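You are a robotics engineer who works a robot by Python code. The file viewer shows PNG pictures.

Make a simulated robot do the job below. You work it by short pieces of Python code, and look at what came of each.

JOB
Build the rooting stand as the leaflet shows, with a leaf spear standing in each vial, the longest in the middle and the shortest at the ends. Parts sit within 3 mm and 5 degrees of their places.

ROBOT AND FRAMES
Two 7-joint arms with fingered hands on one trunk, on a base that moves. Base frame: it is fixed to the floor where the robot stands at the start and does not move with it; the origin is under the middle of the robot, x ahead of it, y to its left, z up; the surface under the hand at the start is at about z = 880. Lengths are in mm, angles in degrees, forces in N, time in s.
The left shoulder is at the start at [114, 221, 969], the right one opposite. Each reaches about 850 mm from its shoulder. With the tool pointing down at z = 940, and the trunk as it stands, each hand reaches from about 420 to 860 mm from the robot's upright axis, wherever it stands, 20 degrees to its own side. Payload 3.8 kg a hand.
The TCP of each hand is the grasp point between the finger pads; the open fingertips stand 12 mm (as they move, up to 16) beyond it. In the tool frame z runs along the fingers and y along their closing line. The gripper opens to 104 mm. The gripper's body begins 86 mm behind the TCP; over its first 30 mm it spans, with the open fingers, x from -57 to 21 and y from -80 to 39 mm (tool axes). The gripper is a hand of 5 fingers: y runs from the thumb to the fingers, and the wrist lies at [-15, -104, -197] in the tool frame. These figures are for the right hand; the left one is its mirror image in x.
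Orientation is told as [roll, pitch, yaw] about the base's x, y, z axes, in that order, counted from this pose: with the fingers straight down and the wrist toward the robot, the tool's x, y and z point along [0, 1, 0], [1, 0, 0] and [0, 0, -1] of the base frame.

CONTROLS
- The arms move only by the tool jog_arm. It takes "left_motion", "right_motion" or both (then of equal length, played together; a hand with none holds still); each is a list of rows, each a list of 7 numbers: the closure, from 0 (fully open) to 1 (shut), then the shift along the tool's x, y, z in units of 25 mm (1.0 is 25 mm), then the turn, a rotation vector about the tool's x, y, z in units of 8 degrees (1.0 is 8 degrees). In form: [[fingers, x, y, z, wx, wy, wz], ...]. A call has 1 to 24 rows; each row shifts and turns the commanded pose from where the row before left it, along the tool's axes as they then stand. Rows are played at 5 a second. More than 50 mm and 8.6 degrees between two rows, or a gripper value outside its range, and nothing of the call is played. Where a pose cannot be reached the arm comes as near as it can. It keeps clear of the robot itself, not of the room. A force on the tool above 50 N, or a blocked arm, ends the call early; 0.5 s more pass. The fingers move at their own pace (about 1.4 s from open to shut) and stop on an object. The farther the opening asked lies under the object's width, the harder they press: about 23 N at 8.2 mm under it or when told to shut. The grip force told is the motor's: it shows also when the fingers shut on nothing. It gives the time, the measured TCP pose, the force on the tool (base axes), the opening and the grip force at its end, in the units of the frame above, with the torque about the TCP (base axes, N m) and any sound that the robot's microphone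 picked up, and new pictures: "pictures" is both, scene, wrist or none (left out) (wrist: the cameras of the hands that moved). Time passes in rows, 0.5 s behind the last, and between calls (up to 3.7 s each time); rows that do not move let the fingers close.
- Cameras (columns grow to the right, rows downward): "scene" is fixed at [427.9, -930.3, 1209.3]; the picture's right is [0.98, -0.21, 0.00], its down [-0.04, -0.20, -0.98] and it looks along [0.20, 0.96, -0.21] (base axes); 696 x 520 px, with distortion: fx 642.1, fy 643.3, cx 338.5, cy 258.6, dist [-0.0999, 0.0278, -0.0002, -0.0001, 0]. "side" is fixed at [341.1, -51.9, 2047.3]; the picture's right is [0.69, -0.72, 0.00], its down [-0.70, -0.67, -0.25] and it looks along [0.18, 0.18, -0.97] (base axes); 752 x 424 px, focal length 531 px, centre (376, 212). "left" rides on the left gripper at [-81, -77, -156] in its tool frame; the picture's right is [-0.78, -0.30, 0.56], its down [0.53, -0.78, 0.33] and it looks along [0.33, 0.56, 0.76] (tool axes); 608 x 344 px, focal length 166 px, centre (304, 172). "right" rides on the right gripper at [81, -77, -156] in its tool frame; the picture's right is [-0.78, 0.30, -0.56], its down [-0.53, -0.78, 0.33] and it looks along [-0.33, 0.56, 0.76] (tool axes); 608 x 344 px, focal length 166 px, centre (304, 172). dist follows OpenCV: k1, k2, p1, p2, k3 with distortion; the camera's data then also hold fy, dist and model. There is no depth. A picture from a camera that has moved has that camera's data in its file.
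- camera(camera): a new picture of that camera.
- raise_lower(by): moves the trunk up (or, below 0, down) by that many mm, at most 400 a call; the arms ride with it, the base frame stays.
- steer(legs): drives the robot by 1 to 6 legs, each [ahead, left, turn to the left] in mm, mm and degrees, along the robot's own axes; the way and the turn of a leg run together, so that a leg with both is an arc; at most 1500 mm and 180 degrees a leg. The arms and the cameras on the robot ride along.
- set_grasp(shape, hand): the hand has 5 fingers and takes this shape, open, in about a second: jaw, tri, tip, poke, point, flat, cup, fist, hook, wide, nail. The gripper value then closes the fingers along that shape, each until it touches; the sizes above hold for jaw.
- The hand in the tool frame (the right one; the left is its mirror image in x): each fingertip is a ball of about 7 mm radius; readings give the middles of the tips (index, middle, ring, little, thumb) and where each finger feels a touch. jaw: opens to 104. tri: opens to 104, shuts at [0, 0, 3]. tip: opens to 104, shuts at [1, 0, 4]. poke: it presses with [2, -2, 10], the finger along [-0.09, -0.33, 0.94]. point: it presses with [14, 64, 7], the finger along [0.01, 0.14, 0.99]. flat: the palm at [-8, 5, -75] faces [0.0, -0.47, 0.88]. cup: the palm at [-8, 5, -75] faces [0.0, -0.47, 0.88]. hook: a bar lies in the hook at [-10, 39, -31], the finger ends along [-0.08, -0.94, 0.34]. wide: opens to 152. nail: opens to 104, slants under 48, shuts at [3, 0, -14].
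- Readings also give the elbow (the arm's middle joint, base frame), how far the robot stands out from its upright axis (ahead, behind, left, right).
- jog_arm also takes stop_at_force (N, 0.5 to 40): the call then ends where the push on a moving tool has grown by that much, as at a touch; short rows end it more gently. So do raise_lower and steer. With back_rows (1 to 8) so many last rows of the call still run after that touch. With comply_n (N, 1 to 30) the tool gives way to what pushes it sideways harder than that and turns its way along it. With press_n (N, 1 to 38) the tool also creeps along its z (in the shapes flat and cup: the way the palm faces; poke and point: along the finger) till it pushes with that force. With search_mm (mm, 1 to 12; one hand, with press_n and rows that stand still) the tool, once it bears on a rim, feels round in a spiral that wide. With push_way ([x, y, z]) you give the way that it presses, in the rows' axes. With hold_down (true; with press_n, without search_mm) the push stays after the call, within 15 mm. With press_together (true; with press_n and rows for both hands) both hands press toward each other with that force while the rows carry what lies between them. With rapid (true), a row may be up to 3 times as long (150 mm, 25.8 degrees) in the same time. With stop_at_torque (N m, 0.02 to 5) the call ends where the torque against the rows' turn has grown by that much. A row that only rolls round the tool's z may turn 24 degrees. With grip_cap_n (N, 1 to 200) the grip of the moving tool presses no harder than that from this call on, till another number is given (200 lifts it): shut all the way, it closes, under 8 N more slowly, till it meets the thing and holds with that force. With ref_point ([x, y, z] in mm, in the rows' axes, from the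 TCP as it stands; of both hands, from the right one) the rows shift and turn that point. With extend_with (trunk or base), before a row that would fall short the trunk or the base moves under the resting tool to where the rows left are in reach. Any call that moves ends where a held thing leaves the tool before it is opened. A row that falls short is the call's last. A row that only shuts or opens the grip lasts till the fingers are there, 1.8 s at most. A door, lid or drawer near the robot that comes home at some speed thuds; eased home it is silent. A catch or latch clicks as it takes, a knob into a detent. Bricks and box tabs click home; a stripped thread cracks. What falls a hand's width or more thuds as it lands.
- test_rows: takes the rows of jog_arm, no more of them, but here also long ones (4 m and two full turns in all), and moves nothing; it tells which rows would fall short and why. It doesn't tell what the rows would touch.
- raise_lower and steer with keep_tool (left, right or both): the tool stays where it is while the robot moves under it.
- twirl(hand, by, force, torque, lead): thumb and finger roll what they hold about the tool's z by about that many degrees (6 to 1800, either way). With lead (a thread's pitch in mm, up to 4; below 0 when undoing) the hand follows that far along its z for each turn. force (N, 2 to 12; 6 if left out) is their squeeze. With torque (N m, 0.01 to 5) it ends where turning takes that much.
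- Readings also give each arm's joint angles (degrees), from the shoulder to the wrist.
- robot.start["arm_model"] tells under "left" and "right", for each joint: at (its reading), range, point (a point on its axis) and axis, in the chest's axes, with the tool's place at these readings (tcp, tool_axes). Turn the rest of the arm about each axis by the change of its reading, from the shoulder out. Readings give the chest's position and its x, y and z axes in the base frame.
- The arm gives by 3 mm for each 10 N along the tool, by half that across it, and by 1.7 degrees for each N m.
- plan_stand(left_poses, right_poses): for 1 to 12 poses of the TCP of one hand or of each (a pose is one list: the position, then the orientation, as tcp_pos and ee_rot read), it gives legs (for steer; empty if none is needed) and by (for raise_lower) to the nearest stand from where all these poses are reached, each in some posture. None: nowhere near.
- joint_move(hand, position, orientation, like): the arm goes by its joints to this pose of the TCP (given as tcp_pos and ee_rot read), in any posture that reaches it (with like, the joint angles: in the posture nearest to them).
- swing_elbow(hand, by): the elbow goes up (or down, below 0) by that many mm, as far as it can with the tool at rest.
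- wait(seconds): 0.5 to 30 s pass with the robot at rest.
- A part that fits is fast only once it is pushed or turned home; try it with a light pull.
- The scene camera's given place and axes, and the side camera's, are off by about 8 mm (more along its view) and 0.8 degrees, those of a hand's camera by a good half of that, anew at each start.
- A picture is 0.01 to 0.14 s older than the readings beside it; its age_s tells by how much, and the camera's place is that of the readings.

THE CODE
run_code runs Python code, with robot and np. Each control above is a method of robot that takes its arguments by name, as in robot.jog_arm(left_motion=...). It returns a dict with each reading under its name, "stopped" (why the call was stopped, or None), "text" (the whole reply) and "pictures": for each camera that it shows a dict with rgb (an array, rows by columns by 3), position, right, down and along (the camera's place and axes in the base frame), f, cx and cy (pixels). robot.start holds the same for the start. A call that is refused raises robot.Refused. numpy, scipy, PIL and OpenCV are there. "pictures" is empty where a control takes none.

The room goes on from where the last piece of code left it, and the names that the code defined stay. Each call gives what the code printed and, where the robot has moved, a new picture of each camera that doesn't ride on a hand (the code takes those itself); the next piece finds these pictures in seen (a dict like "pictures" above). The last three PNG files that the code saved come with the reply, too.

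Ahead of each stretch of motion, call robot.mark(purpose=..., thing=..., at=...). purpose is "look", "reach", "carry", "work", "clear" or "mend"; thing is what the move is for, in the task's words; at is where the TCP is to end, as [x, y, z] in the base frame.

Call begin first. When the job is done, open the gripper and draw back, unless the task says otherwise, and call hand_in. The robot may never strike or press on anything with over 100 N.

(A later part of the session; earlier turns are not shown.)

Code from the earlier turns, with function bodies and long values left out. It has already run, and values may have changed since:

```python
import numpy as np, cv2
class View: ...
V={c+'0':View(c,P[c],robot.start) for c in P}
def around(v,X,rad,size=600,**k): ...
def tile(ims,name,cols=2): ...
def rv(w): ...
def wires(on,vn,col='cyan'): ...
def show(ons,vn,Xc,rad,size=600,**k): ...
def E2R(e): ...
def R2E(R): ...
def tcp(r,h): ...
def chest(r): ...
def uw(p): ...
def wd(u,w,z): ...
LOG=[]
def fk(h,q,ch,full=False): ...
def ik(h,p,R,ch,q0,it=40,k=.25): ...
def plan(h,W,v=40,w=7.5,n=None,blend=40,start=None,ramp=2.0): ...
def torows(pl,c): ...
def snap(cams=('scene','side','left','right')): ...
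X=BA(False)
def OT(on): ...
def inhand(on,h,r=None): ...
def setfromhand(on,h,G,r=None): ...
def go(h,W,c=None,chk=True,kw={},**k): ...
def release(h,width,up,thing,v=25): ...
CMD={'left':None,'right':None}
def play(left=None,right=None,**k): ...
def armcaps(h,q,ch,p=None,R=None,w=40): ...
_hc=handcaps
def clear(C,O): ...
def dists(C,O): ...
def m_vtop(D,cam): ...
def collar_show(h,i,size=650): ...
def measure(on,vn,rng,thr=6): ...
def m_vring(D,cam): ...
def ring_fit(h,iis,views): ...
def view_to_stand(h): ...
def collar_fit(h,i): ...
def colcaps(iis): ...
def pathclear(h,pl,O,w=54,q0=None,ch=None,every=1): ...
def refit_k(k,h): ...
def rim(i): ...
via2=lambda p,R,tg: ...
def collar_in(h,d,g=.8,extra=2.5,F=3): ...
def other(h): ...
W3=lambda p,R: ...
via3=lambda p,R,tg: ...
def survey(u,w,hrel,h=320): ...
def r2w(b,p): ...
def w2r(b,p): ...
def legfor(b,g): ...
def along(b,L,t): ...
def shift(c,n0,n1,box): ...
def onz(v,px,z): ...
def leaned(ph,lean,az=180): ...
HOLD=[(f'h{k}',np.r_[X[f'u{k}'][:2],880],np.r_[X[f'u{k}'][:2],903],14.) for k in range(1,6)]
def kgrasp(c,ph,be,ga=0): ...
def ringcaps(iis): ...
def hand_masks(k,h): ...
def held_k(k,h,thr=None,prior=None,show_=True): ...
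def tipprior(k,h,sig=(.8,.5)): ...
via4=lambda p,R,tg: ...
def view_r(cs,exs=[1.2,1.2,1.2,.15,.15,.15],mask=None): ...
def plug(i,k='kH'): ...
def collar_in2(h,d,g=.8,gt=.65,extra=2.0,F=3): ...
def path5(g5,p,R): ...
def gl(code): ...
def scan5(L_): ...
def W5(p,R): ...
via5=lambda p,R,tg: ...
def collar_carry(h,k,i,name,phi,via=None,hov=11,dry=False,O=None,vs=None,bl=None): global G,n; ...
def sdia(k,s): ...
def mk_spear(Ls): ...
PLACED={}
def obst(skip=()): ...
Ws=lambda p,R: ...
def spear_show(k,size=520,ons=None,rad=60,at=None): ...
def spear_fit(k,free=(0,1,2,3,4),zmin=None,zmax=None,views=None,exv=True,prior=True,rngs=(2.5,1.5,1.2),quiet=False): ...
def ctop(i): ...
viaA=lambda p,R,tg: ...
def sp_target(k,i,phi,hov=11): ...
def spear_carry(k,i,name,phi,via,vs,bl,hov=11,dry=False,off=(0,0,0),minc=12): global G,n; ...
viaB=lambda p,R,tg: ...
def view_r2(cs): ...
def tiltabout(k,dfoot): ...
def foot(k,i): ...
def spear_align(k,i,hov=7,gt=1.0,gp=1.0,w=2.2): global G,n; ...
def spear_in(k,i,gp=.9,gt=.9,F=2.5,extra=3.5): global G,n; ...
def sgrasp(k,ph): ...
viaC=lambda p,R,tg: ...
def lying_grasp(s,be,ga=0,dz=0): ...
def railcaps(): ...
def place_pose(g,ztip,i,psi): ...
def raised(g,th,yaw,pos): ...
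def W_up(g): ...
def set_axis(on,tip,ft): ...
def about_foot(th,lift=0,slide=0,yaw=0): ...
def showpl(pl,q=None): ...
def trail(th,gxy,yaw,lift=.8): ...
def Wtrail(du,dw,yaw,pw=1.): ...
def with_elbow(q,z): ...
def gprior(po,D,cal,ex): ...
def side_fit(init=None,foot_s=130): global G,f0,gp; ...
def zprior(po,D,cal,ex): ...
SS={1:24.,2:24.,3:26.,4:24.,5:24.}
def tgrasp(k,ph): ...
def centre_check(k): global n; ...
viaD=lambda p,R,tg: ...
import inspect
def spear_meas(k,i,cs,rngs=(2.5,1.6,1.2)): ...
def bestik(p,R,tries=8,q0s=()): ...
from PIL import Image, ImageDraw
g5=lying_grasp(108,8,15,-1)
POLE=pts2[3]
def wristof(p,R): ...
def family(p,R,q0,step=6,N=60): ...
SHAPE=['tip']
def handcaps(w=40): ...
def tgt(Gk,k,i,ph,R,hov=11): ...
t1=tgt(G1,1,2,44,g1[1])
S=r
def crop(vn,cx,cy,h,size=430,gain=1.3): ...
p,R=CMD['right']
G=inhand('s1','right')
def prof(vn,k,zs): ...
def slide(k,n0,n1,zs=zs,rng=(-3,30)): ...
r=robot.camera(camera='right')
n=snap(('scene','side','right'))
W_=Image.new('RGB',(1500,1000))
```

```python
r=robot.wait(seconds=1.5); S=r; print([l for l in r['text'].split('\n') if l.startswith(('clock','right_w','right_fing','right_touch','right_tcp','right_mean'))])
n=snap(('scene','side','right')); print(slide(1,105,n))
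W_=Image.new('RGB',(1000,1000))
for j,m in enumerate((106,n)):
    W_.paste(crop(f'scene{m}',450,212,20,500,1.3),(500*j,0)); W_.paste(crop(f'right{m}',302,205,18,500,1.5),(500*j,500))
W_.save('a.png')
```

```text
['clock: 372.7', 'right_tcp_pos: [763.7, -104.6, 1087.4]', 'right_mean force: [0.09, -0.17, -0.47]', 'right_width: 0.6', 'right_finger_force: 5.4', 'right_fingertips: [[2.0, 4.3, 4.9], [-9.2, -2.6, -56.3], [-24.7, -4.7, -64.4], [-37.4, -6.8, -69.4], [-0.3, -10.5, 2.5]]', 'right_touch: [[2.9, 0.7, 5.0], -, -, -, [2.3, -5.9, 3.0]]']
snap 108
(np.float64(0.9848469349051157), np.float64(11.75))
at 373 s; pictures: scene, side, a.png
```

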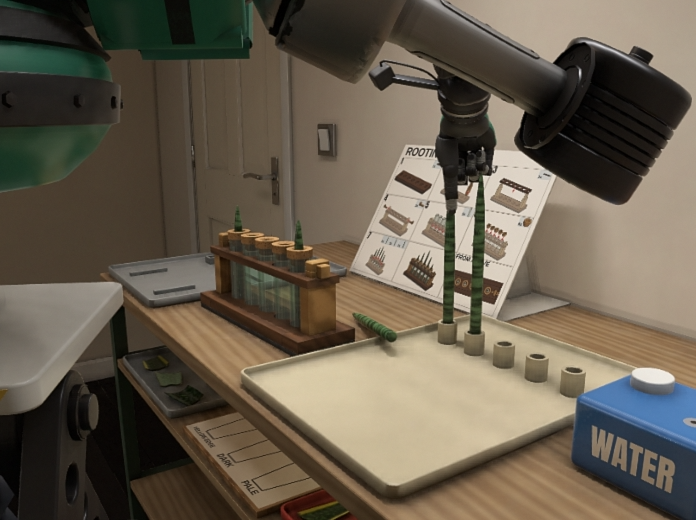

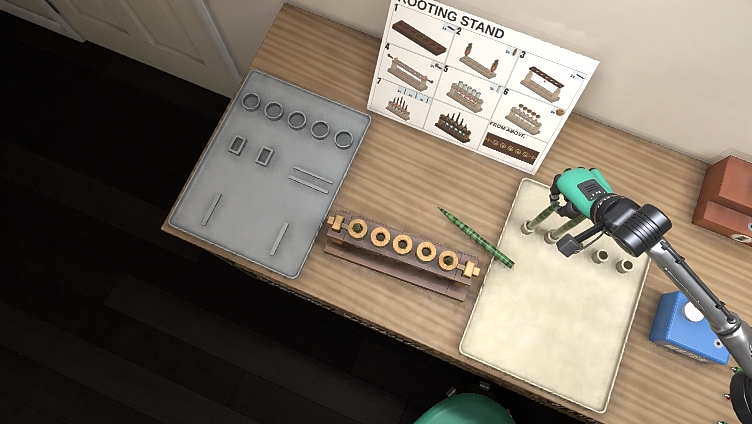

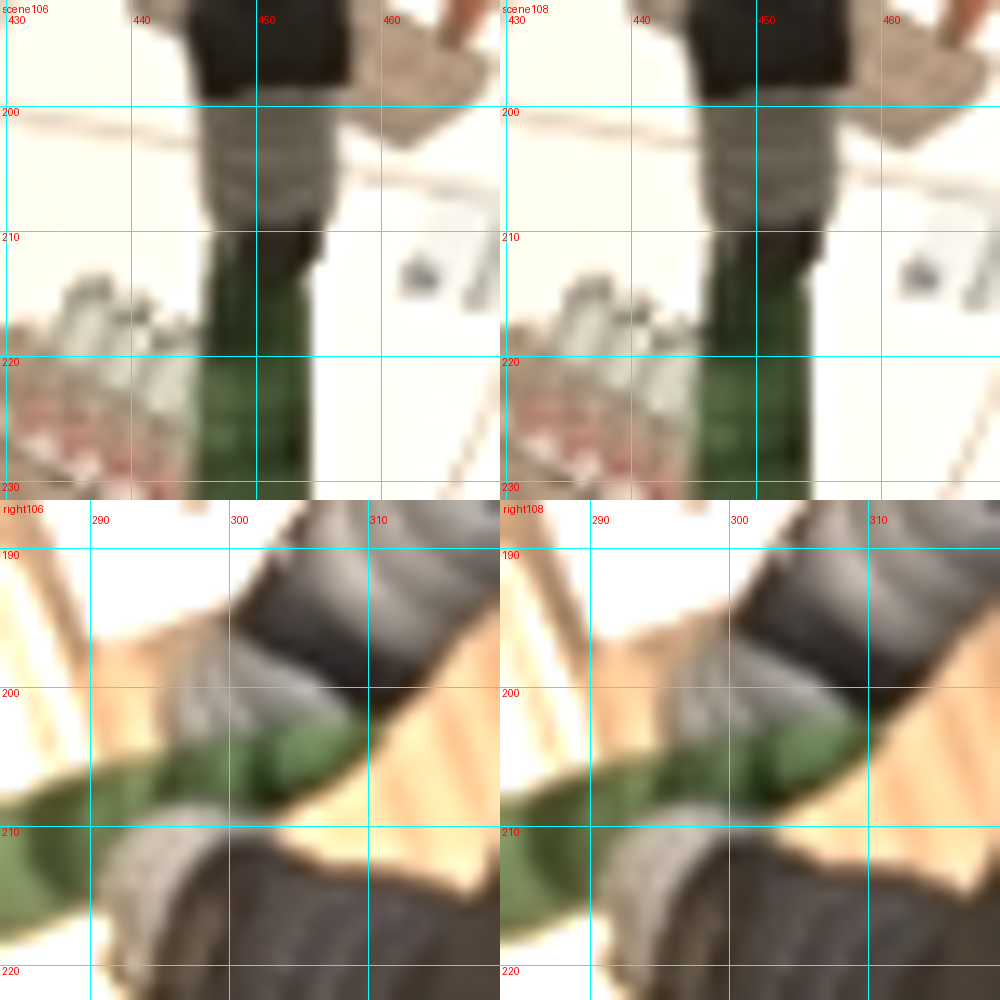

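```python
for L in LOG[-16:]: print(L['clock'],L['right_width'],L['right_finger_force'],L['right_fingertips'][0],L['right_fingertips'][4],L.get('right_touch'))
Rk,tk=OT('s1'); p,R=tcp(S,'right'); gp_=p+R@[2.6,-2.5,3.8]
set_axis('s1',gp_+Rk[:,2]*23.5,np.r_[X['u1'][:2],gp_[2]-186]); print(inhand('s1','right'))
viaE=lambda p,R,tg:[(p+[0,0,30],R),(p+wd(-35,50,75),R),(np.r_[tg[0][:2]+wd(62,-70,0)[:2],tg[0][2]+16],tg[1])]
spear_carry(1,2,'medium leaf spear for the second vial',40,viaE,[14,24,30,22,8],[14,45,40,7],dry=True)
```

```text
335.3 58.5 0.0 [8.7, 36.8, 4.9] [-0.5, -38.6, 2.9] None
336.2 96.6 0.2 [1.1, 58.6, 1.4] [0.5, -59.6, 1.9] None
338.4 24.1 1.0 [0.4, 16.9, 2.3] [1.1, -18.6, 1.9] None
339.4 17.4 0.2 [0.9, 14.4, 3.8] [0.3, -14.9, 2.9] None
340.6 6.0 3.3 [1.3, 9.0, 3.9] [-0.4, -11.2, 3.2] [[1.6, 3.5, 4.0], None, None, None, [2.0, -5.1, 3.4]]
341.9 6.6 3.6 [1.3, 9.0, 3.9] [-0.2, -10.3, 3.5] [[2.6, 4.7, 3.2], None, None, None, [2.6, -4.2, 3.2]]
344.4 4.2 5.0 [1.3, 9.0, 3.9] [0.7, -10.2, 3.1] [[3.5, 4.4, 4.2], None, None, None, [2.9, -3.8, 2.9]]
347.4 4.2 4.7 [1.3, 9.0, 3.9] [0.7, -10.2, 3.1] [[3.4, 3.3, 4.0], None, None, None, [3.2, -4.5, 2.8]]
351.8 4.0 4.8 [1.3, 9.0, 3.9] [0.5, -9.2, 3.4] [[3.3, 4.5, 3.6], None, None, None, [3.4, -3.9, 3.0]]
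358.7 4.9 5.1 [0.8, 7.9, 4.6] [2.3, -9.2, 3.0] [[2.8, 4.7, 3.9], None, None, None, [4.3, -2.9, 3.5]]
360.9 26.5 0.1 [-0.6, 20.0, 3.9] [-0.6, -21.1, 3.2] None
363.4 26.5 0.1 [-0.6, 20.0, 3.9] [-0.6, -21.1, 3.2] None
367.7 26.5 0.0 [-0.6, 20.0, 3.9] [-0.6, -21.1, 3.2] None
368.3 26.5 0.0 [-0.6, 20.0, 3.9] [-0.6, -21.1, 3.2] None
370.1 2.2 4.8 [2.1, 5.6, 4.1] [-0.3, -10.5, 2.5] [[3.0, 0.7, 3.5], None, None, None, [1.6, -6.4, 2.5]]
371.2 0.6 4.9 [2.0, 4.3, 4.9] [-0.3, -10.5, 2.5] [[2.6, 0.9, 4.1], None, None, None, [2.7, -5.6, 3.6]]
(array([[-0.91,  0.42, -0.  ],
       [ 0.42,  0.91,  0.  ],
       [ 0.  ,  0.  , -1.  ]]), array([  2.52,  -2.14, -19.7 ]))
target [ 503.21   98.45 1220.2 ] [-0.13 -0.24 61.  ]
[ 676. -371. 1086.] 0.0 [  2.  64.  10. 102.  50. -71.  26.] (np.float64(19.9), 'thumb', 't2') spear (np.float64(33.2), 'h2') foot z 896
[ 676. -371. 1089.] 0.0 [  2.  64.  11. 102.  50. -71.  26.] (np.float64(20.6), 'thumb', 't2') spear (np.float64(33.3), 'h2') foot z 899
[ 676. -371. 1097.] 0.0 [  2.  65.  11. 102.  51. -72.  26.] (np.float64(23.6), 'thumb', 't2') spear (np.float64(34.2), 'h2') foot z 907
[ 675. -370. 1111.] 0.0 [  4.  66.  11. 103.  52. -73.  26.] (np.float64(26.5), 'thumb', 't2') spear (np.float64(39.0), 'h2') foot z 921
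[ 669. -362. 1126.] 0.0 [  8.  67.   8. 103.  53. -75.  28.] (np.float64(37.3), 'thumb', 't2') spear (np.float64(48.1), 't2') foot z 936
[ 658. -346. 1140.] 0.0 [ 15.  68.   1. 104.  53. -77.  30.] (np.float64(58.1), 'thumb', 't2') spear (np.float64(65.6), 't2') foot z 950
[ 647. -330. 1153.] 0.0 [ 23.  67.  -5. 104.  52. -80.  32.] (np.float64(80.7), 'thumb', 't2') spear (np.float64(84.5), 't2') foot z 963
[ 637. -311. 1165.] 0.0 [ 31.  64. -11. 103.  50. -84.  33.] (np.float64(104.4), 'tip', 't2') spear (np.float64(101.1), 'ten-1') foot z 975
[ 625. -287. 1178.] 0.0 [ 40.  60. -17. 101.  46. -88.  34.] (np.float64(133.6), 'tip', 't2') spear (np.float64(84.0), 'ten-1') foot z 988
[ 614. -262. 1189.] 0.0 [ 47.  55. -21.  99.  43. -91.  36.] (np.float64(148.7), 'tip', 'p5') spear (np.float64(72.7), 'ten-1') foot z 999
[ 603. -237. 1201.] 0.0 [ 53.  51. -26.  95.  40. -94.  37.] (np.float64(147.4), 'tip', 'p5') spear (np.float64(62.9), 'c5') foot z 1011
[ 591. -212. 1212.] 0.0 [ 58.  46. -29.  92.  38. -96.  38.] (np.float64(151.4), 'tip', 'p5') spear (np.float64(54.4), 'c5') foot z 1022
[ 580. -187. 1223.] 0.0 [ 63.  42. -32.  87.  36. -97.  38.] (np.float64(160.4), 'tip', 'p5') spear (np.float64(47.8), 'c4') foot z 1033
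[ 567. -163. 1231.] 0.0 [ 67.  37. -35.  83.  34. -98.  40.] (np.float64(169.8), 'tip', 'p5') spear (np.float64(43.0), 'c4') foot z 1041
[ 555. -146. 1234.] 0.0 [ 69.  34. -37.  80.  33. -98.  41.] (np.float64(176.0), 'tip', 'p5') spear (np.float64(38.0), 'c3') foot z 1044
[ 541. -129. 1234.] 0.0 [ 71.  31. -39.  78.  32. -98.  42.] (np.float64(178.2), 'tip', 'p1') spear (np.float64(29.4), 'c3') foot z 1044
[ 526. -112. 1232.] 0.0 [ 72.  29. -41.  76.  31. -97.  43.] (np.float64(168.3), 'tip', 'p1') spear (np.float64(26.1), 'c3') foot z 1042
[ 512.  -96. 1231.] 0.0 [ 74.  26. -42.  73.  30. -97.  44.] (np.float64(160.4), 'tip', 'p1') spear (np.float64(22.1), 'c2') foot z 1041
[ 505.  -89. 1227.] 0.0 [ 74.  24. -43.  72.  29. -96.  45.] (np.float64(154.0), 'tip', 'p1') spear (np.float64(19.6), 'c2') foot z 1037
[ 505.  -88. 1222.] 0.0 [ 74.  25. -44.  72.  29. -96.  46.] (np.float64(149.3), 'tip', 'p1') spear (np.float64(15.3), 'c2') foot z 1032
[ 505.  -88. 1220.] 0.0 [ 74.  25. -44.  72.  30. -95.  46.] (np.float64(147.8), 'tip', 'p1') spear (np.float64(13.8), 'c2') foot z 1030
not played 21
at 373 s; pictures: none, as the robot has not moved
```

```python
okk=spear_carry(1,2,'medium leaf spear for the second vial',40,viaE,[14,22,26,20,8],[14,45,40,7])
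print(okk,S['stopped'])
if okk: spear_show(1,at=tcp(S,'right')[0]-[0,0,95],rad=125,size=600,ons=['s1','c2'])
```

```text
target [ 503.21   98.45 1220.2 ] [-0.13 -0.24 61.  ]
t 377.3 stopped: None
  right [501.9, 98.1, 1220.5] [-0.2, -0.4, 61.1] F [0.5, 0.2, -0.3] T [0.02, 0.02, -0.01] w 0.1 g 5.1 q [71, 22, -38, 72, 24, -97, 42]
   tips [[2.0, 6.1, 4.4], [-9.2, -2.6, -56.3], [-24.7, -4.7, -64.4], [-37.4, -6.8, -69.4], [1.6, -11.1, 3.0]]
  > right_touch: [[2.6, 0.8, 4.2], -, -, -, [2.8, -5.5, 4.2]]
  > right joints allow a turn about the tool's z of: [60.0, -90.0]
snap 109
True None
at 377 s; pictures: scene, side, a.png
```

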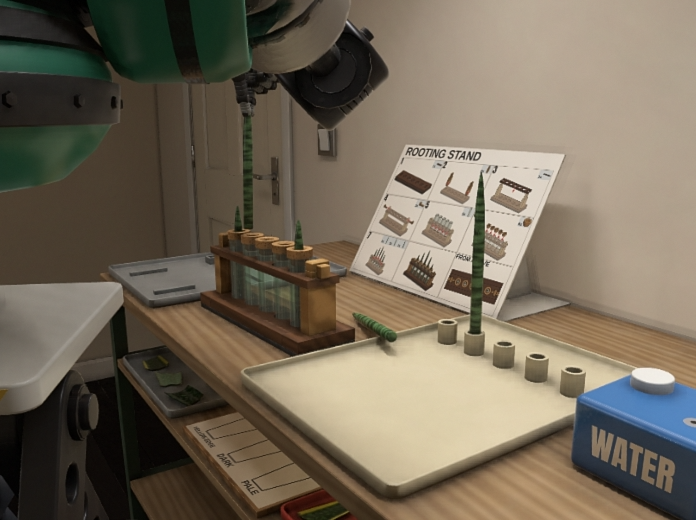

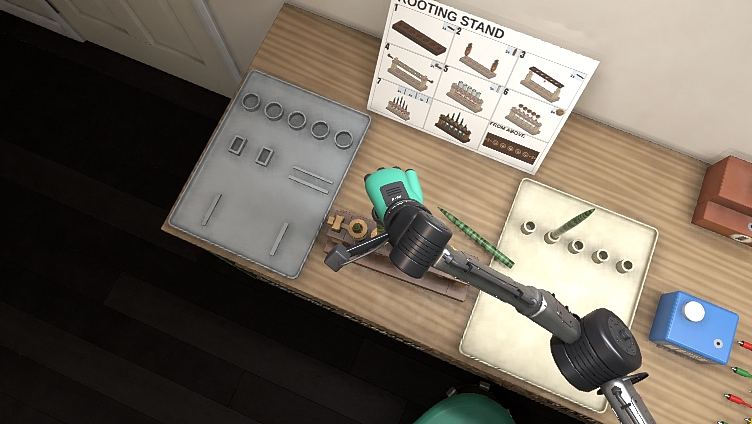

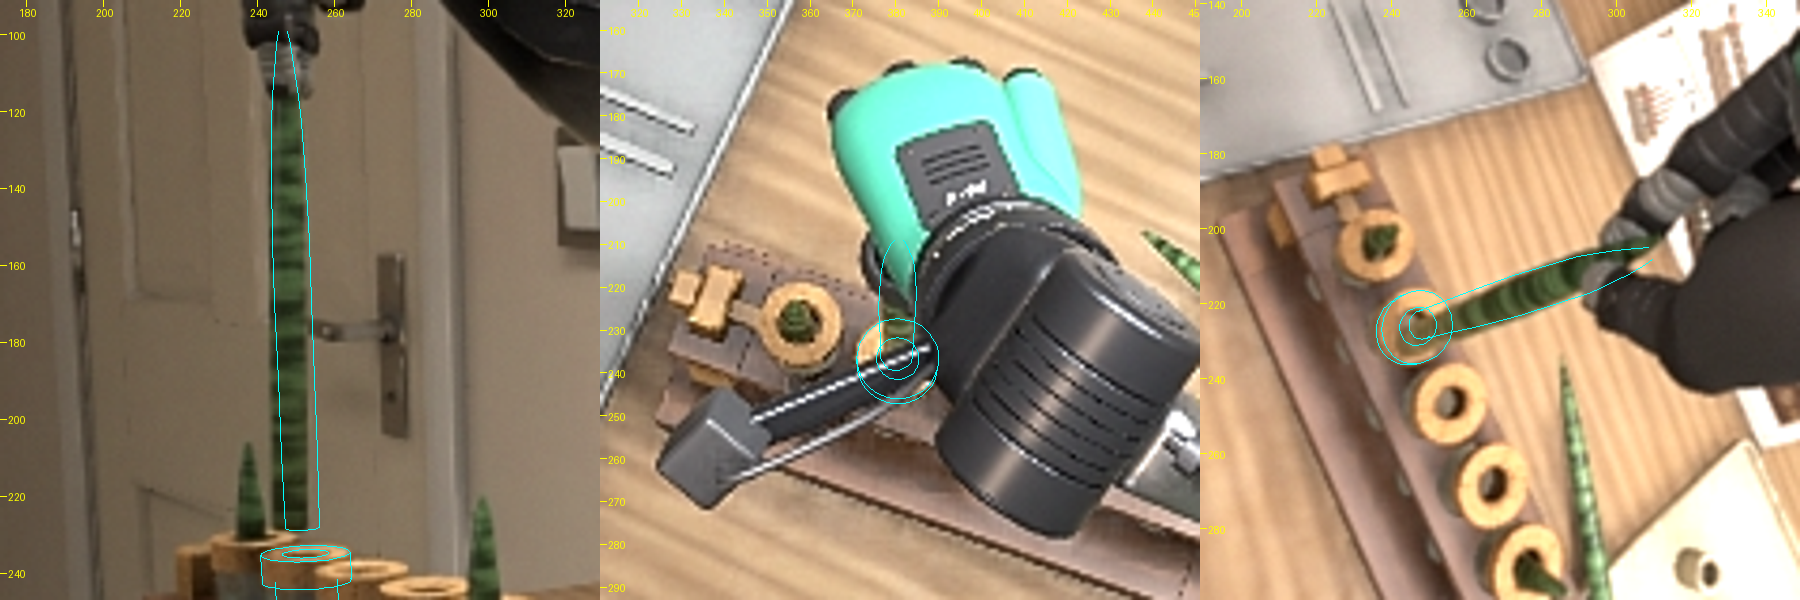

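```python
tiltabout(1,np.array([-7.3,-11,0]))
d=spear_meas(1,2,[3,4],rngs=(3,2,1.4,1.2))
```

```text
right109 [ 1.26  0.31  0.49 -0.03  0.05 -0.05]
top_/right109:24,0.08 b_/right109:24,0.08 c3_/right109:24,0.16 c4_/right109:24,0.20
s1 [ 499.54   99.75 1240.72   -2.95    1.43   -3.96] sd [0.38 0.35 0.43 0.17 0.15]
s1/scene109:61,0.07 s1/right109:55,0.16
tip [ 499.54   99.75 1240.72] foot [ 493.57   89.34 1031.57] axis [1.63 2.85] tips rel [[3.9, 6.2, -24.2], [8.5, -9.9, 35.9], [-3.1, -9.6, -23.9]]
foot vs collar [-6.3 -8.4 12.2] axis [1.6 2.8]
at 377 s; pictures: a.png
```

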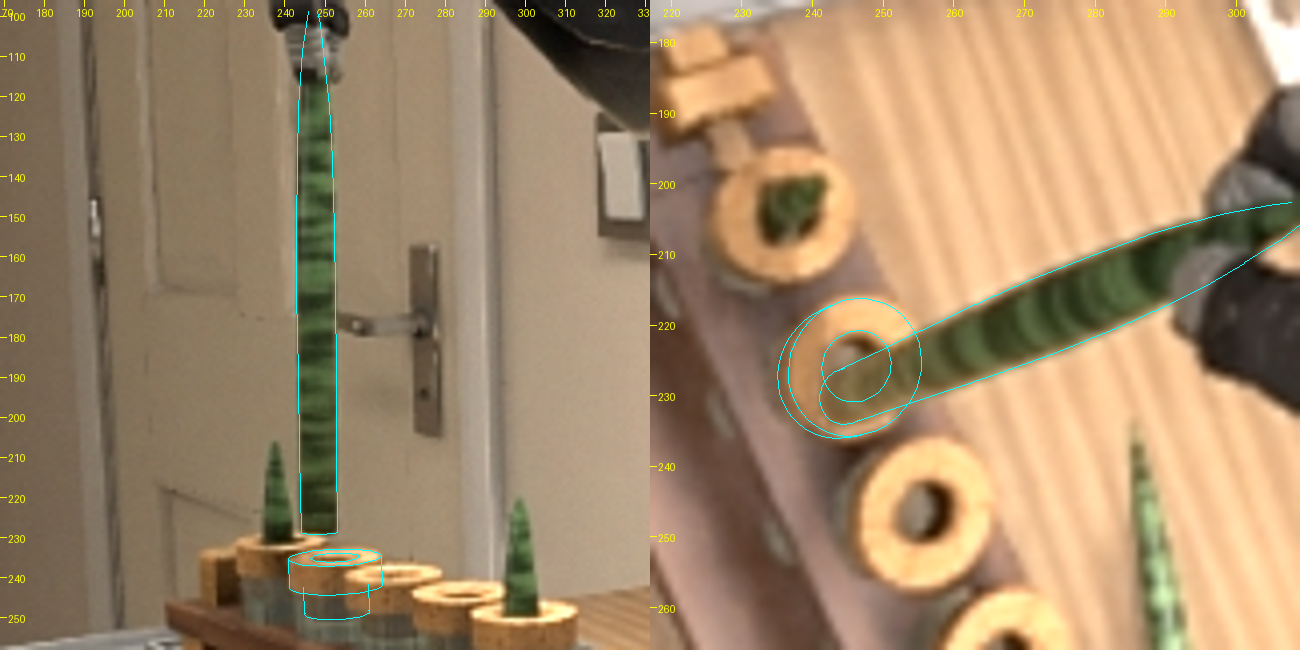

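```python
spear_align(1,2,hov=7,w=1.6)
d=spear_meas(1,2,[3,4])
```

```text
tcp shift [ 0.94 -0.99 -4.82]
t 378.6 stopped: None
  right [504.5, 98.2, 1216.6] [-0.3, -3.7, 61.0] F [0.7, 0.5, 0.3] T [0.01, 0.01, -0.01] w 0.1 g 4.7 q [68, 23, -38, 76, 22, -96, 44]
   tips [[2.0, 6.1, 4.4], [-9.2, -2.6, -56.3], [-24.7, -4.7, -64.4], [-37.4, -6.8, -69.4], [1.6, -11.1, 3.0]]
  > right_touch: [[2.4, 0.3, 4.3], -, -, -, [3.2, -4.6, 3.6]]
  > right joints allow a turn about the tool's z of: [60.0, -90.0]
snap 110
right110 [ 1.    0.32  0.63 -0.04  0.09  0.03]
top_/right110:24,0.08 b_/right110:24,0.08 c3_/right110:24,0.16 c4_/right110:24,0.18
s1 [ 501.04   97.66 1235.65   -0.69    0.32   -4.03] sd [0.35 0.36 0.48 0.17 0.14]
s1/scene110:61,0.07 s1/right110:56,0.13
tip [ 501.04   97.66 1235.65] foot [ 499.7    95.24 1026.17] axis [0.37 0.66] tips rel [[4.4, 7.7, -22.9], [8.6, -9.1, 37.0], [-2.5, -8.1, -22.9]]
foot vs collar [-0.2 -2.5  6.8] axis [0.4 0.7]
at 379 s; pictures: scene, side, a.png
```

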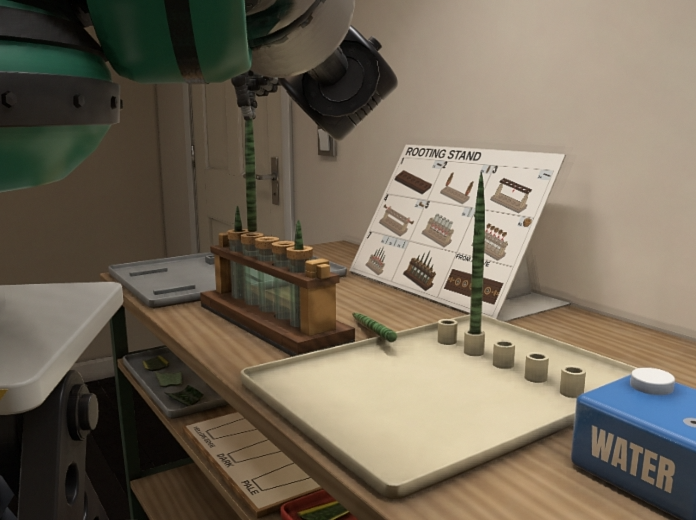

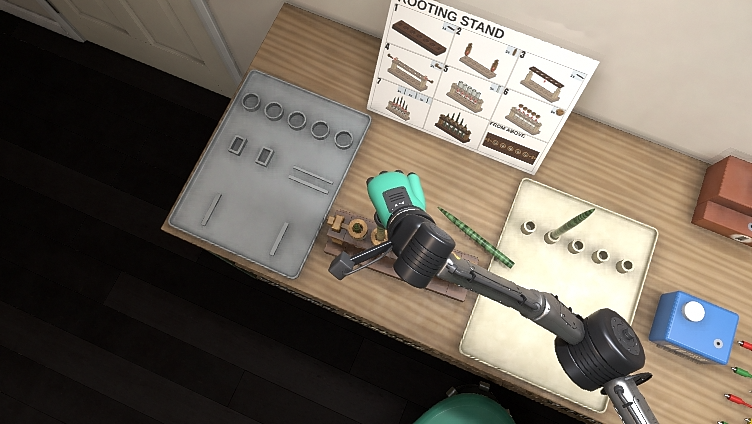

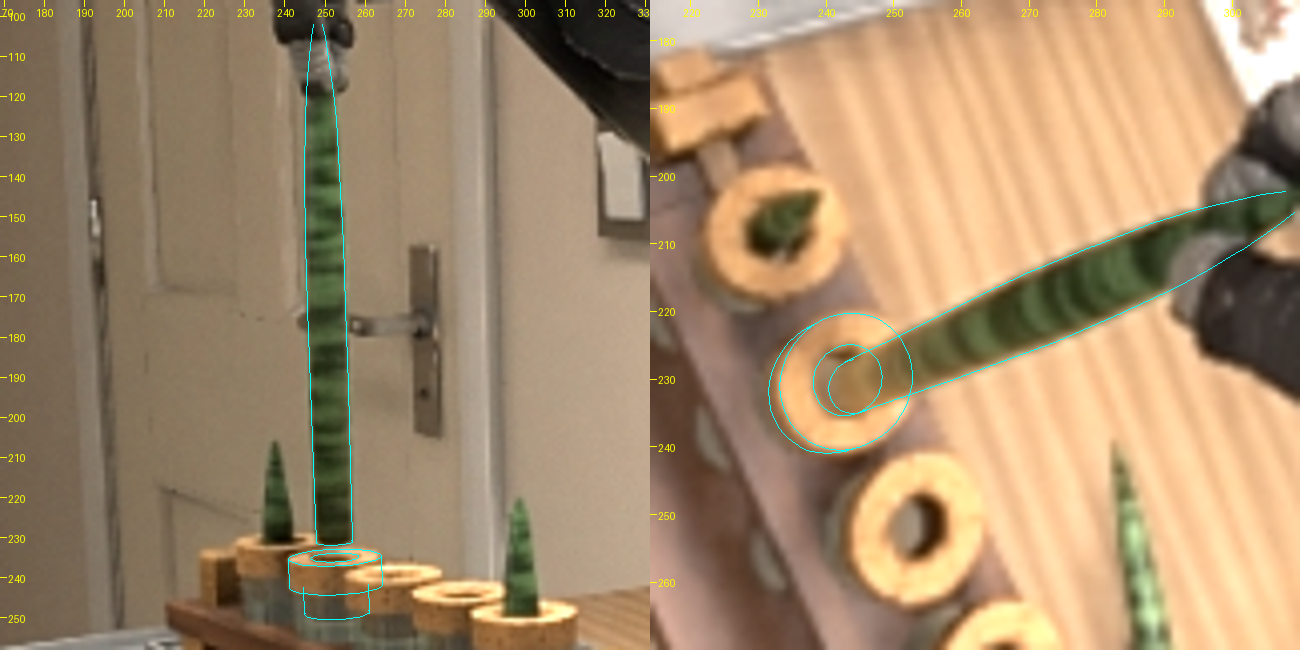

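```python
spear_in(1,2,gp=1.0,gt=.7)
```

```text
shift [-0.66  0.97 -1.74] rim at tcp z 1209.9 floor at 1082.0
t 385.4 stopped: stopped in row 17 (right hand): the force on the tool changed by as much as was asked; the commanded pose now lies on the row's line, as far along as the tool got
  right [504.2, 99.2, 1081.3] [-0.1, -4.1, 61.2] F [-0.3, 0.9, 1.5] T [-0.01, 0.01, -0.01] w 0.1 g 5.3 q [55, 25, -41, 77, 17, -82, 50]
   tips [[2.0, 6.1, 4.4], [-9.2, -2.6, -56.3], [-24.7, -4.7, -64.4], [-37.4, -6.8, -69.4], [1.6, -11.1, 3.0]]
  > right_touch: [[2.8, 0.4, 3.8], -, -, -, [2.8, -5.0, 3.3]]
  > right joints allow a turn about the tool's z of: [70.0, -100.0]
  > stopped in row 17 (right hand): the force on the tool changed by as much as was asked; the commanded pose now lies on the row's line, as far along as the tool got
snap 111
foot z by hand [499.47  97.71 890.85]
at 385 s; pictures: scene, side, a.png
```

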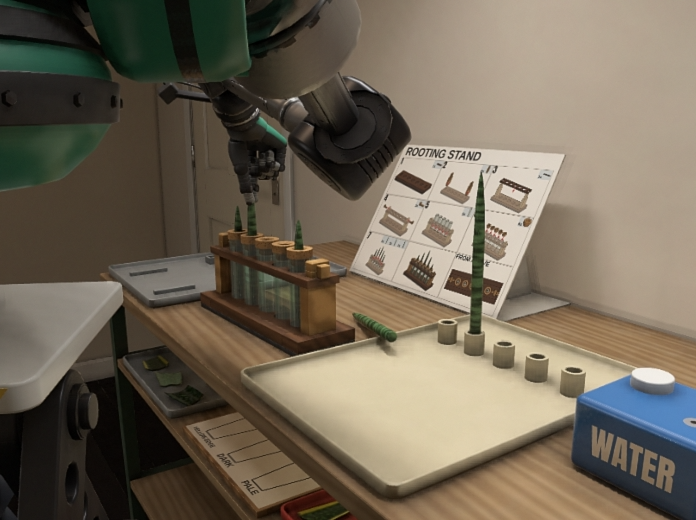

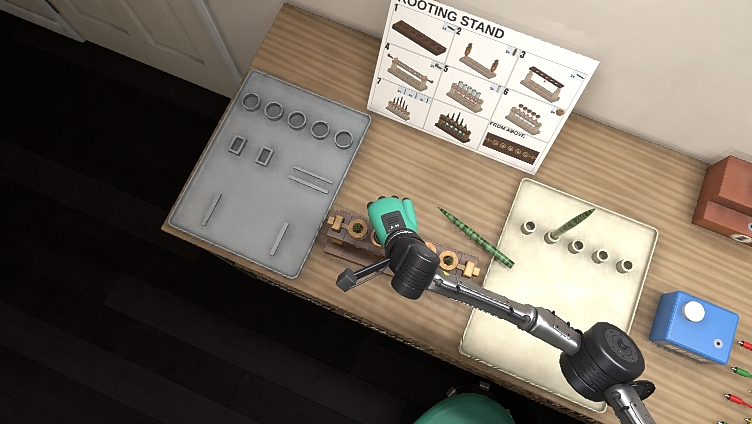

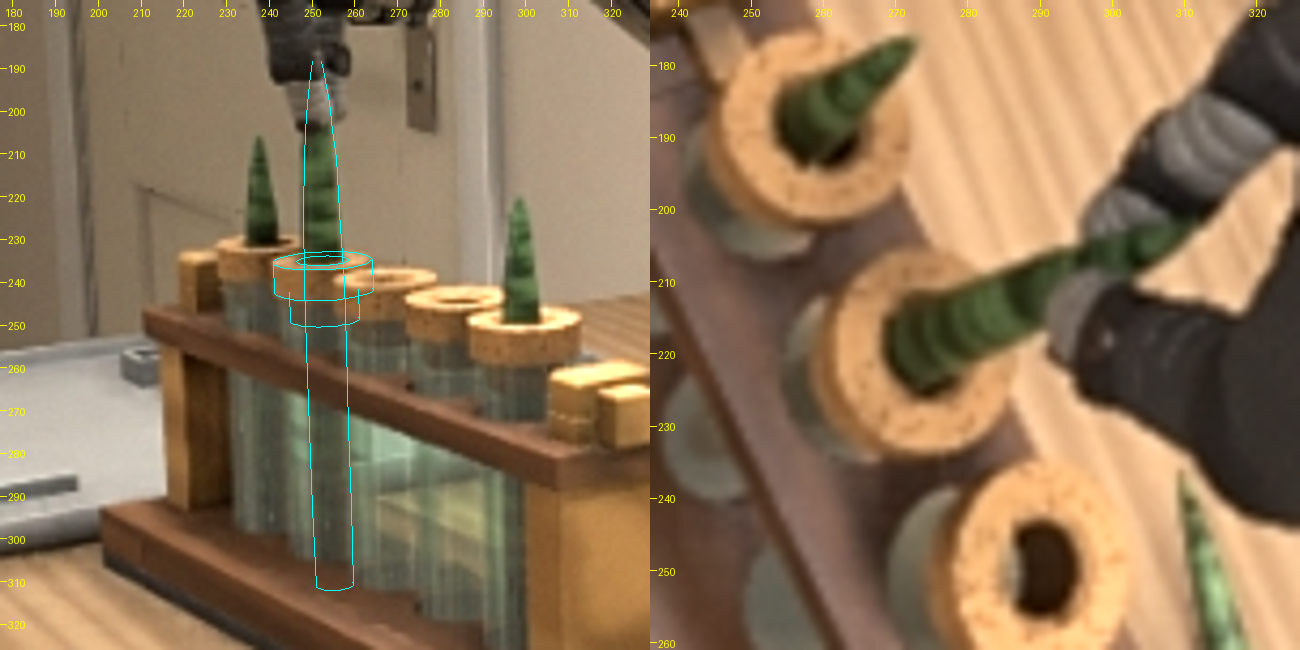

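```python
PLACED[2]=1; SS[2]=37.
def tgrasp(k,ph,be=0):
    R=E2R([0,-1,21+ph])@rv([0,be,0]); Rk,tk=OT(f's{k}'); return (tk-Rk[:,2]*SS[k]-R@[0.8,-.5,3.2],R)
def handcaps(w=40):
    C=_hc(w); C[-1]=('brk',np.array([84,-84,-166.]),np.array([10,-70,-152.]),14)
    if SHAPE[0]=='tip':
        C=[c for c in C if not(c[0] in('fing','tip') and c[1][0]<-5) and c[0]!='curl']
        for x,y,z in ((-9.5,-3,-50),(-25.4,-6,-58),(-38,-7,-64)):
            x2=x-(6 if x<-30 else 0)
            C+=[('curl',np.array([x2,18,-82.]),np.array([x2,28,z+10.]),9),('curl',np.array([x2,28,z+10.]),np.array([x,6,z+22.]),8.5),('curl',np.array([x,6,z+22.]),np.array([x,y,z]),8.)]
    return C
ch=chest(S); qn=np.array(S['right_joint angles']); p,R=tcp(S,'right'); OS=obst()+railcaps()+HOLD
for ph in (28,38):
    g2=tgrasp(2,ph,18); G2=(g2[1].T@OT('s2')[0], g2[1].T@(OT('s2')[1]-g2[0])); t2=tgt(G2,2,3,ph,g2[1]); h2=(g2[0]+[0,0,62],g2[1])
    W=[(p+[0,0,50],R),(wd(600,-300,1175),g2[1]),h2,g2,(g2[0]+[0,0,50],g2[1]),(wd(590,-250,1240),t2[1]),t2,(t2[0]-[0,0,139],t2[1]),(t2[0]-[0,0,80],t2[1]),(wd(625,-258,1130),g5[1]),g5]
    pl=plan('right',W,n=24,blend=5); print(ph,R2E(g2[1]),np.linalg.norm(wristof(*h2)-POLE),robot.test_rows(right_motion=torows(pl,.8))['text'].split('\n')[0])
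    q=qn; st=(p,R)
    for w_ in W:
        pl=plan('right',[w_],start=st,v=30); st=w_
        for p_,R_ in zip(pl[0],pl[1]): q,e=ik('right',p_,R_,ch,q,it=14,k=.05)
        print('   ',np.round(uw(p_)),np.round(q),round(e,1),np.round(uw(fk('right',q,ch,True)[2][3])),clear(armcaps('right',q,ch,p_,R_,w=22),OS))
```

```text
28 [18. -1. 49.] 254.1019112041432 every row is in reach
    [ 506.  -88. 1131.] [ 59.  25. -41.  78.  20. -87.  48.] 0.0 [ 428. -484. 1206.] (np.float64(17.2), 'tip', 'p2')
    [ 600. -300. 1175.] [ 20.  65.  -1. 112.  50. -81.  59.] 0.0 [ 486. -711. 1219.] (np.float64(103.6), 'curl', 't2')
    [ 675. -426. 1164.] [-12.  58.  40. 109.  58. -79.  36.] 0.0 [ 446. -778. 1189.] (np.float64(16.6), 'tip', 't2')
    [ 675. -426. 1102.] [-16.  53.  37. 108.  54. -72.  34.] 0.0 [ 425. -785. 1166.] (np.float64(0.5), 'tip', 't2')
    [ 675. -426. 1152.] [-14.  57.  40. 109.  58. -78.  36.] 0.0 [ 442. -781. 1186.] (np.float64(8.0), 'tip', 't2')
    [ 590. -250. 1240.] [ 51.  61. -24. 103.  52. -89.  61.] 0.0 [ 503. -647. 1252.] (np.float64(176.1), 'tip', 'p5')
    [ 506. -135. 1246.] [ 67.  40. -40.  93.  39. -94.  69.] 0.0 [ 477. -530. 1256.] (np.float64(136.3), 'tip', 'p2')
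    [ 506. -135. 1107.] [ 53.  44. -46.  95.  34. -79.  76.] 0.0 [ 475. -569. 1207.] (np.float64(21.5), 'tip', 'p2')
    [ 506. -135. 1166.] [ 59.  44. -45.  96.  37. -85.  74.] 0.0 [ 480. -557. 1229.] (np.float64(60.7), 'tip', 'p2')
    [ 625. -258. 1130.] [  74.   44.  -56.   65.   46. -112.   86.] 0.0 [ 486. -537. 1279.] (np.float64(108.1), 'tip', 'p5')
    [ 609. -270.  902.] [ 57.  40. -67.  56.  48. -86.  95.] 0.0 [ 464. -543. 1206.] (np.float64(18.5), 'j6', 'p5')
38 [18. -1. 59.] 258.4091037033985 every row is in reach
    [ 506.  -88. 1131.] [ 59.  25. -41.  78.  20. -87.  48.] 0.0 [ 428. -484. 1206.] (np.float64(17.2), 'tip', 'p2')
    [ 600. -300. 1175.] [ 18.  66.   1. 109.  59. -76.  47.] 0.0 [ 486. -717. 1224.] (np.float64(105.7), 'curl', 't2')
    [ 676. -426. 1164.] [-11.  59.  40. 104.  66. -78.  24.] 0.0 [ 449. -775. 1193.] (np.float64(16.6), 'tip', 't2')
    [ 676. -426. 1102.] [-15.  54.  37. 103.  63. -72.  21.] 0.0 [ 430. -781. 1170.] (np.float64(0.5), 'tip', 't2')
    [ 676. -426. 1152.] [-12.  58.  40. 104.  66. -77.  23.] 0.0 [ 446. -778. 1190.] (np.float64(8.0), 'tip', 't2')
    [ 590. -250. 1240.] [ 50.  62. -22. 101.  59. -84.  50.] 0.0 [ 504. -654. 1254.] (np.float64(177.1), 'tip', 'p5')
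    [ 507. -135. 1246.] [ 66.  42. -38.  92.  45. -89.  59.] 0.0 [ 481. -539. 1254.] (np.float64(135.6), 'tip', 'p2')
    [ 507. -135. 1107.] [ 51.  46. -43.  94.  40. -73.  64.] 0.0 [ 477. -578. 1206.] (np.float64(18.5), 'tip', 'p2')
    [ 507. -135. 1166.] [ 58.  45. -42.  95.  43. -80.  63.] 0.0 [ 482. -566. 1228.] (np.float64(59.3), 'tip', 'p2')
    [ 625. -258. 1130.] [  74.   44.  -57.   65.   47. -112.   86.] 0.0 [ 486. -538. 1279.] (np.float64(108.1), 'tip', 'p5')
    [ 609. -270.  902.] [ 58.  40. -67.  56.  48. -86.  95.] 0.0 [ 464. -542. 1206.] (np.float64(18.5), 'j6', 'p5')
at 385 s; pictures: scene, side
```

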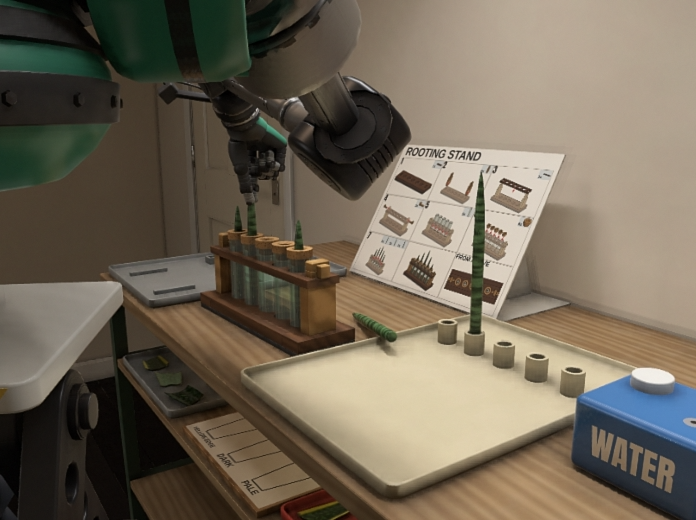

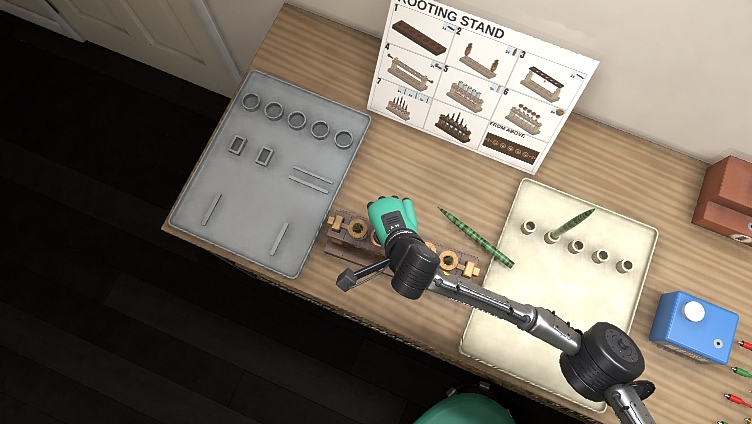

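```python
g2=tgrasp(2,42,18); h2=(g2[0]+[0,0,72],g2[1])
p,R=tcp(S,'right'); st=(p+[0,0,46],R)
W=[(p+wd(22,-28,72),R),(h2[0]+wd(-65,72,4),g2[1]),h2,(g2[0]+[0,0,14],g2[1]),g2]; kw=dict(v=[35,45,30,18,7],blend=[20,35,18,5],ramp=2)
pl=plan('right',W,start=st,**kw); print(len(pl[0])); pathclear('right',pl,OS,w=24)
tile([show(['s2'],'scene111',X['t2']-[0,0,20],35,450,gain=1.2),show(['s2'],'side111',X['t2']-[0,0,20],35,450,gain=1.),show(['s2'],'right102',X['t2']-[0,0,20],35,450,gain=1.)],'a.png',cols=3)
```

```text
19
([504, 99, 1127], np.float64(0.0), 28, 14.1, 'tip', 'p2')
([510, 96, 1132], np.float64(0.0), 27, 19.8, 'tip', 'p2')
([528, 85, 1147], np.float64(0.0), 26, 40.9, 'tip', 'p2')
([553, 59, 1156], np.float64(0.0), 25, 66.1, 'tip', 'p2')
([581, 26, 1160], np.float64(0.0), 26, 90.9, 'tip', 'p5')
([609, -7, 1164], np.float64(0.0), 28, 94.8, 'tip', 'p5')
([637, -40, 1169], np.float64(0.0), 32, 114.1, 'tip', 'p5')
([664, -73, 1173], np.float64(0.0), 34, 106.1, 'curl', 't2')
([693, -103, 1176], np.float64(0.0), 34, 74.5, 'curl', 't2')
([716, -120, 1177], np.float64(0.0), 35, 60.6, 'curl', 't2')
([742, -134, 1176], np.float64(0.0), 37, 48.0, 'tip', 't2')
([767, -147, 1174], np.float64(0.0), 36, 29.9, 'tip', 't2')
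([782, -155, 1163], np.float64(0.0), 36, 16.6, 'tip', 't2')
([783, -155, 1146], np.float64(0.0), 38, 6.0, 'tip', 't2')
([783, -155, 1128], np.float64(0.0), 40, 4.9, 'tip', 't2')
([783, -155, 1115], np.float64(0.0), 41, 4.6, 'tip', 't2')
([783, -155, 1108], np.float64(0.0), 42, 2.0, 'tip', 't2')
([783, -155, 1103], np.float64(0.0), 42, 1.5, 'tip', 't2')
([783, -155, 1102], np.float64(0.0), 43, 1.5, 'tip', 't2')
at 385 s; pictures: a.png
```

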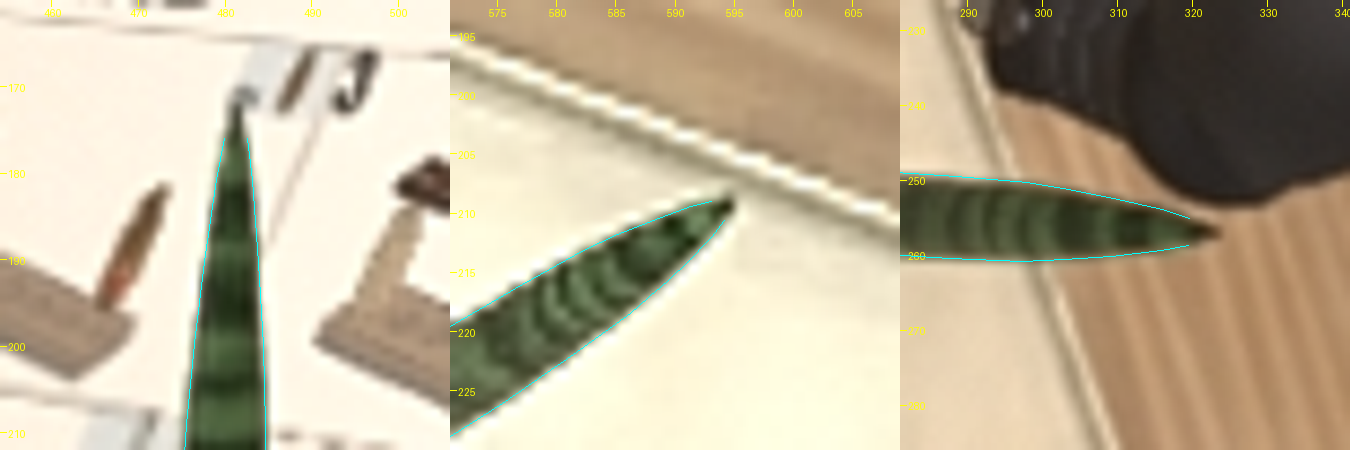

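```python
r=release('right',24,46,'medium leaf spear in the second vial',v=24)
assert not r['stopped']
robot.mark(purpose='reach',thing='long leaf spear',at=g2[0].tolist())
r=go('right',W,start=CMD['right'],kw=dict(more=True),**kw)
centre_check(2); print(tcp(S,'right')[0]-g2[0], uw(np.array(S['right_elbow'])))
```

```text
t 387.6 stopped: None
  right [502.2, 97.8, 1127.3] [-0.2, -4.1, 61.2] F [-0.2, 0.6, 1.1] T [0.03, 0.0, -0.01] w 25.2 g 0.1 q [58, 25, -40, 79, 19, -87, 48]
  > right joints allow a turn about the tool's z of: [70.0, -100.0]
t 391.4 stopped: None
  right [781.8, -157.1, 1105.1] [17.7, -1.0, 62.9] F [-0.5, -0.3, 0.0] T [0.0, -0.01, -0.01] w 25.3 g 0.1 q [-7, 49, 37, 102, 61, -78, 13]
   tips [[-0.2, 19.0, 4.5], [-8.5, -4.3, -46.8], [-25.1, -7.2, -55.7], [-35.8, -8.9, -62.4], [-0.1, -20.0, 2.1]]
  > right joints allow a turn about the tool's z of: [170.0, -100.0]
snap 112
spear in tool [-0.6  1.9  6.4]
[-1.46 -2.    3.4 ] [ 424.76 -756.36 1148.1 ]
at 391 s; pictures: scene, side, a.png
```

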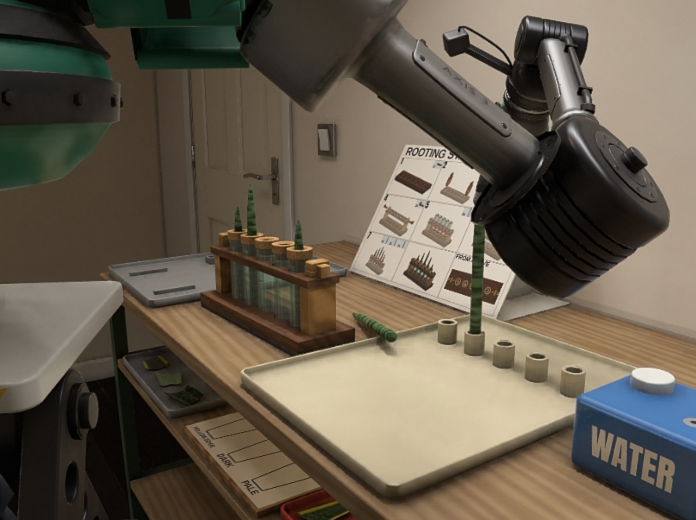

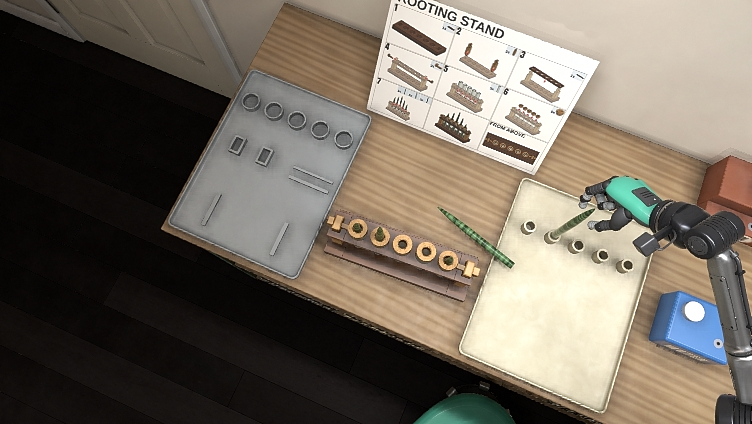

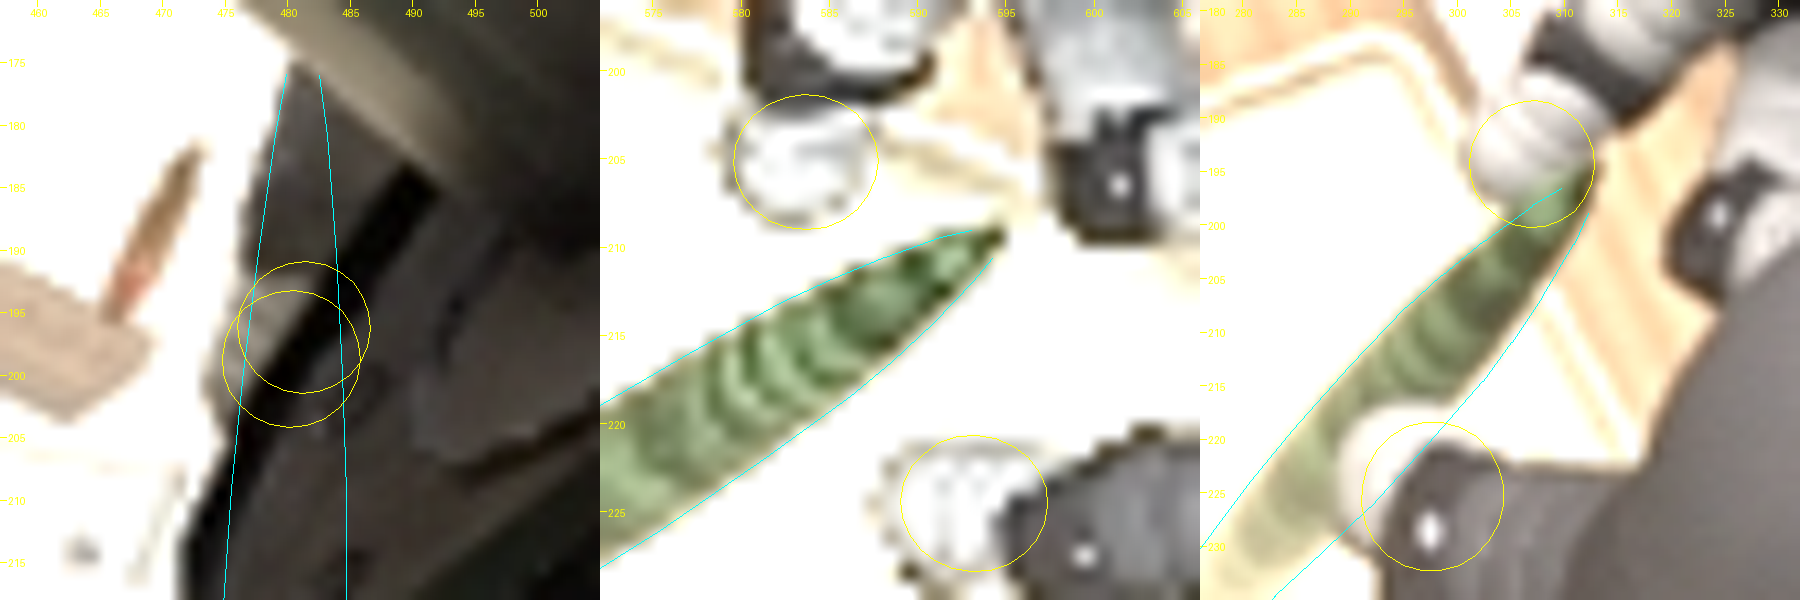

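```python
Ms=[];ts=[]
for m in range(95,113):
    v_=V[f'right{m}']; Rc,tc=v_.pose()[:2]; p_,R_=tcp(v_.r,'right'); Ms.append(R_.T@Rc); ts.append(R_.T@(tc-p_))
print(np.round(np.mean(ts,0),1),np.round(np.std(ts,0),1)); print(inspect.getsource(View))
```

```text
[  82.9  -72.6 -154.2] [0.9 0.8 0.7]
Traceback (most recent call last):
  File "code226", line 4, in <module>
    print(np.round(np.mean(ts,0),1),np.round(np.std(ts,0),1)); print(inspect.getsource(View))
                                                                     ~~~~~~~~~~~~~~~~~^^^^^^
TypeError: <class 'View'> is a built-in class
at 391 s; pictures: none, as the robot has not moved
```

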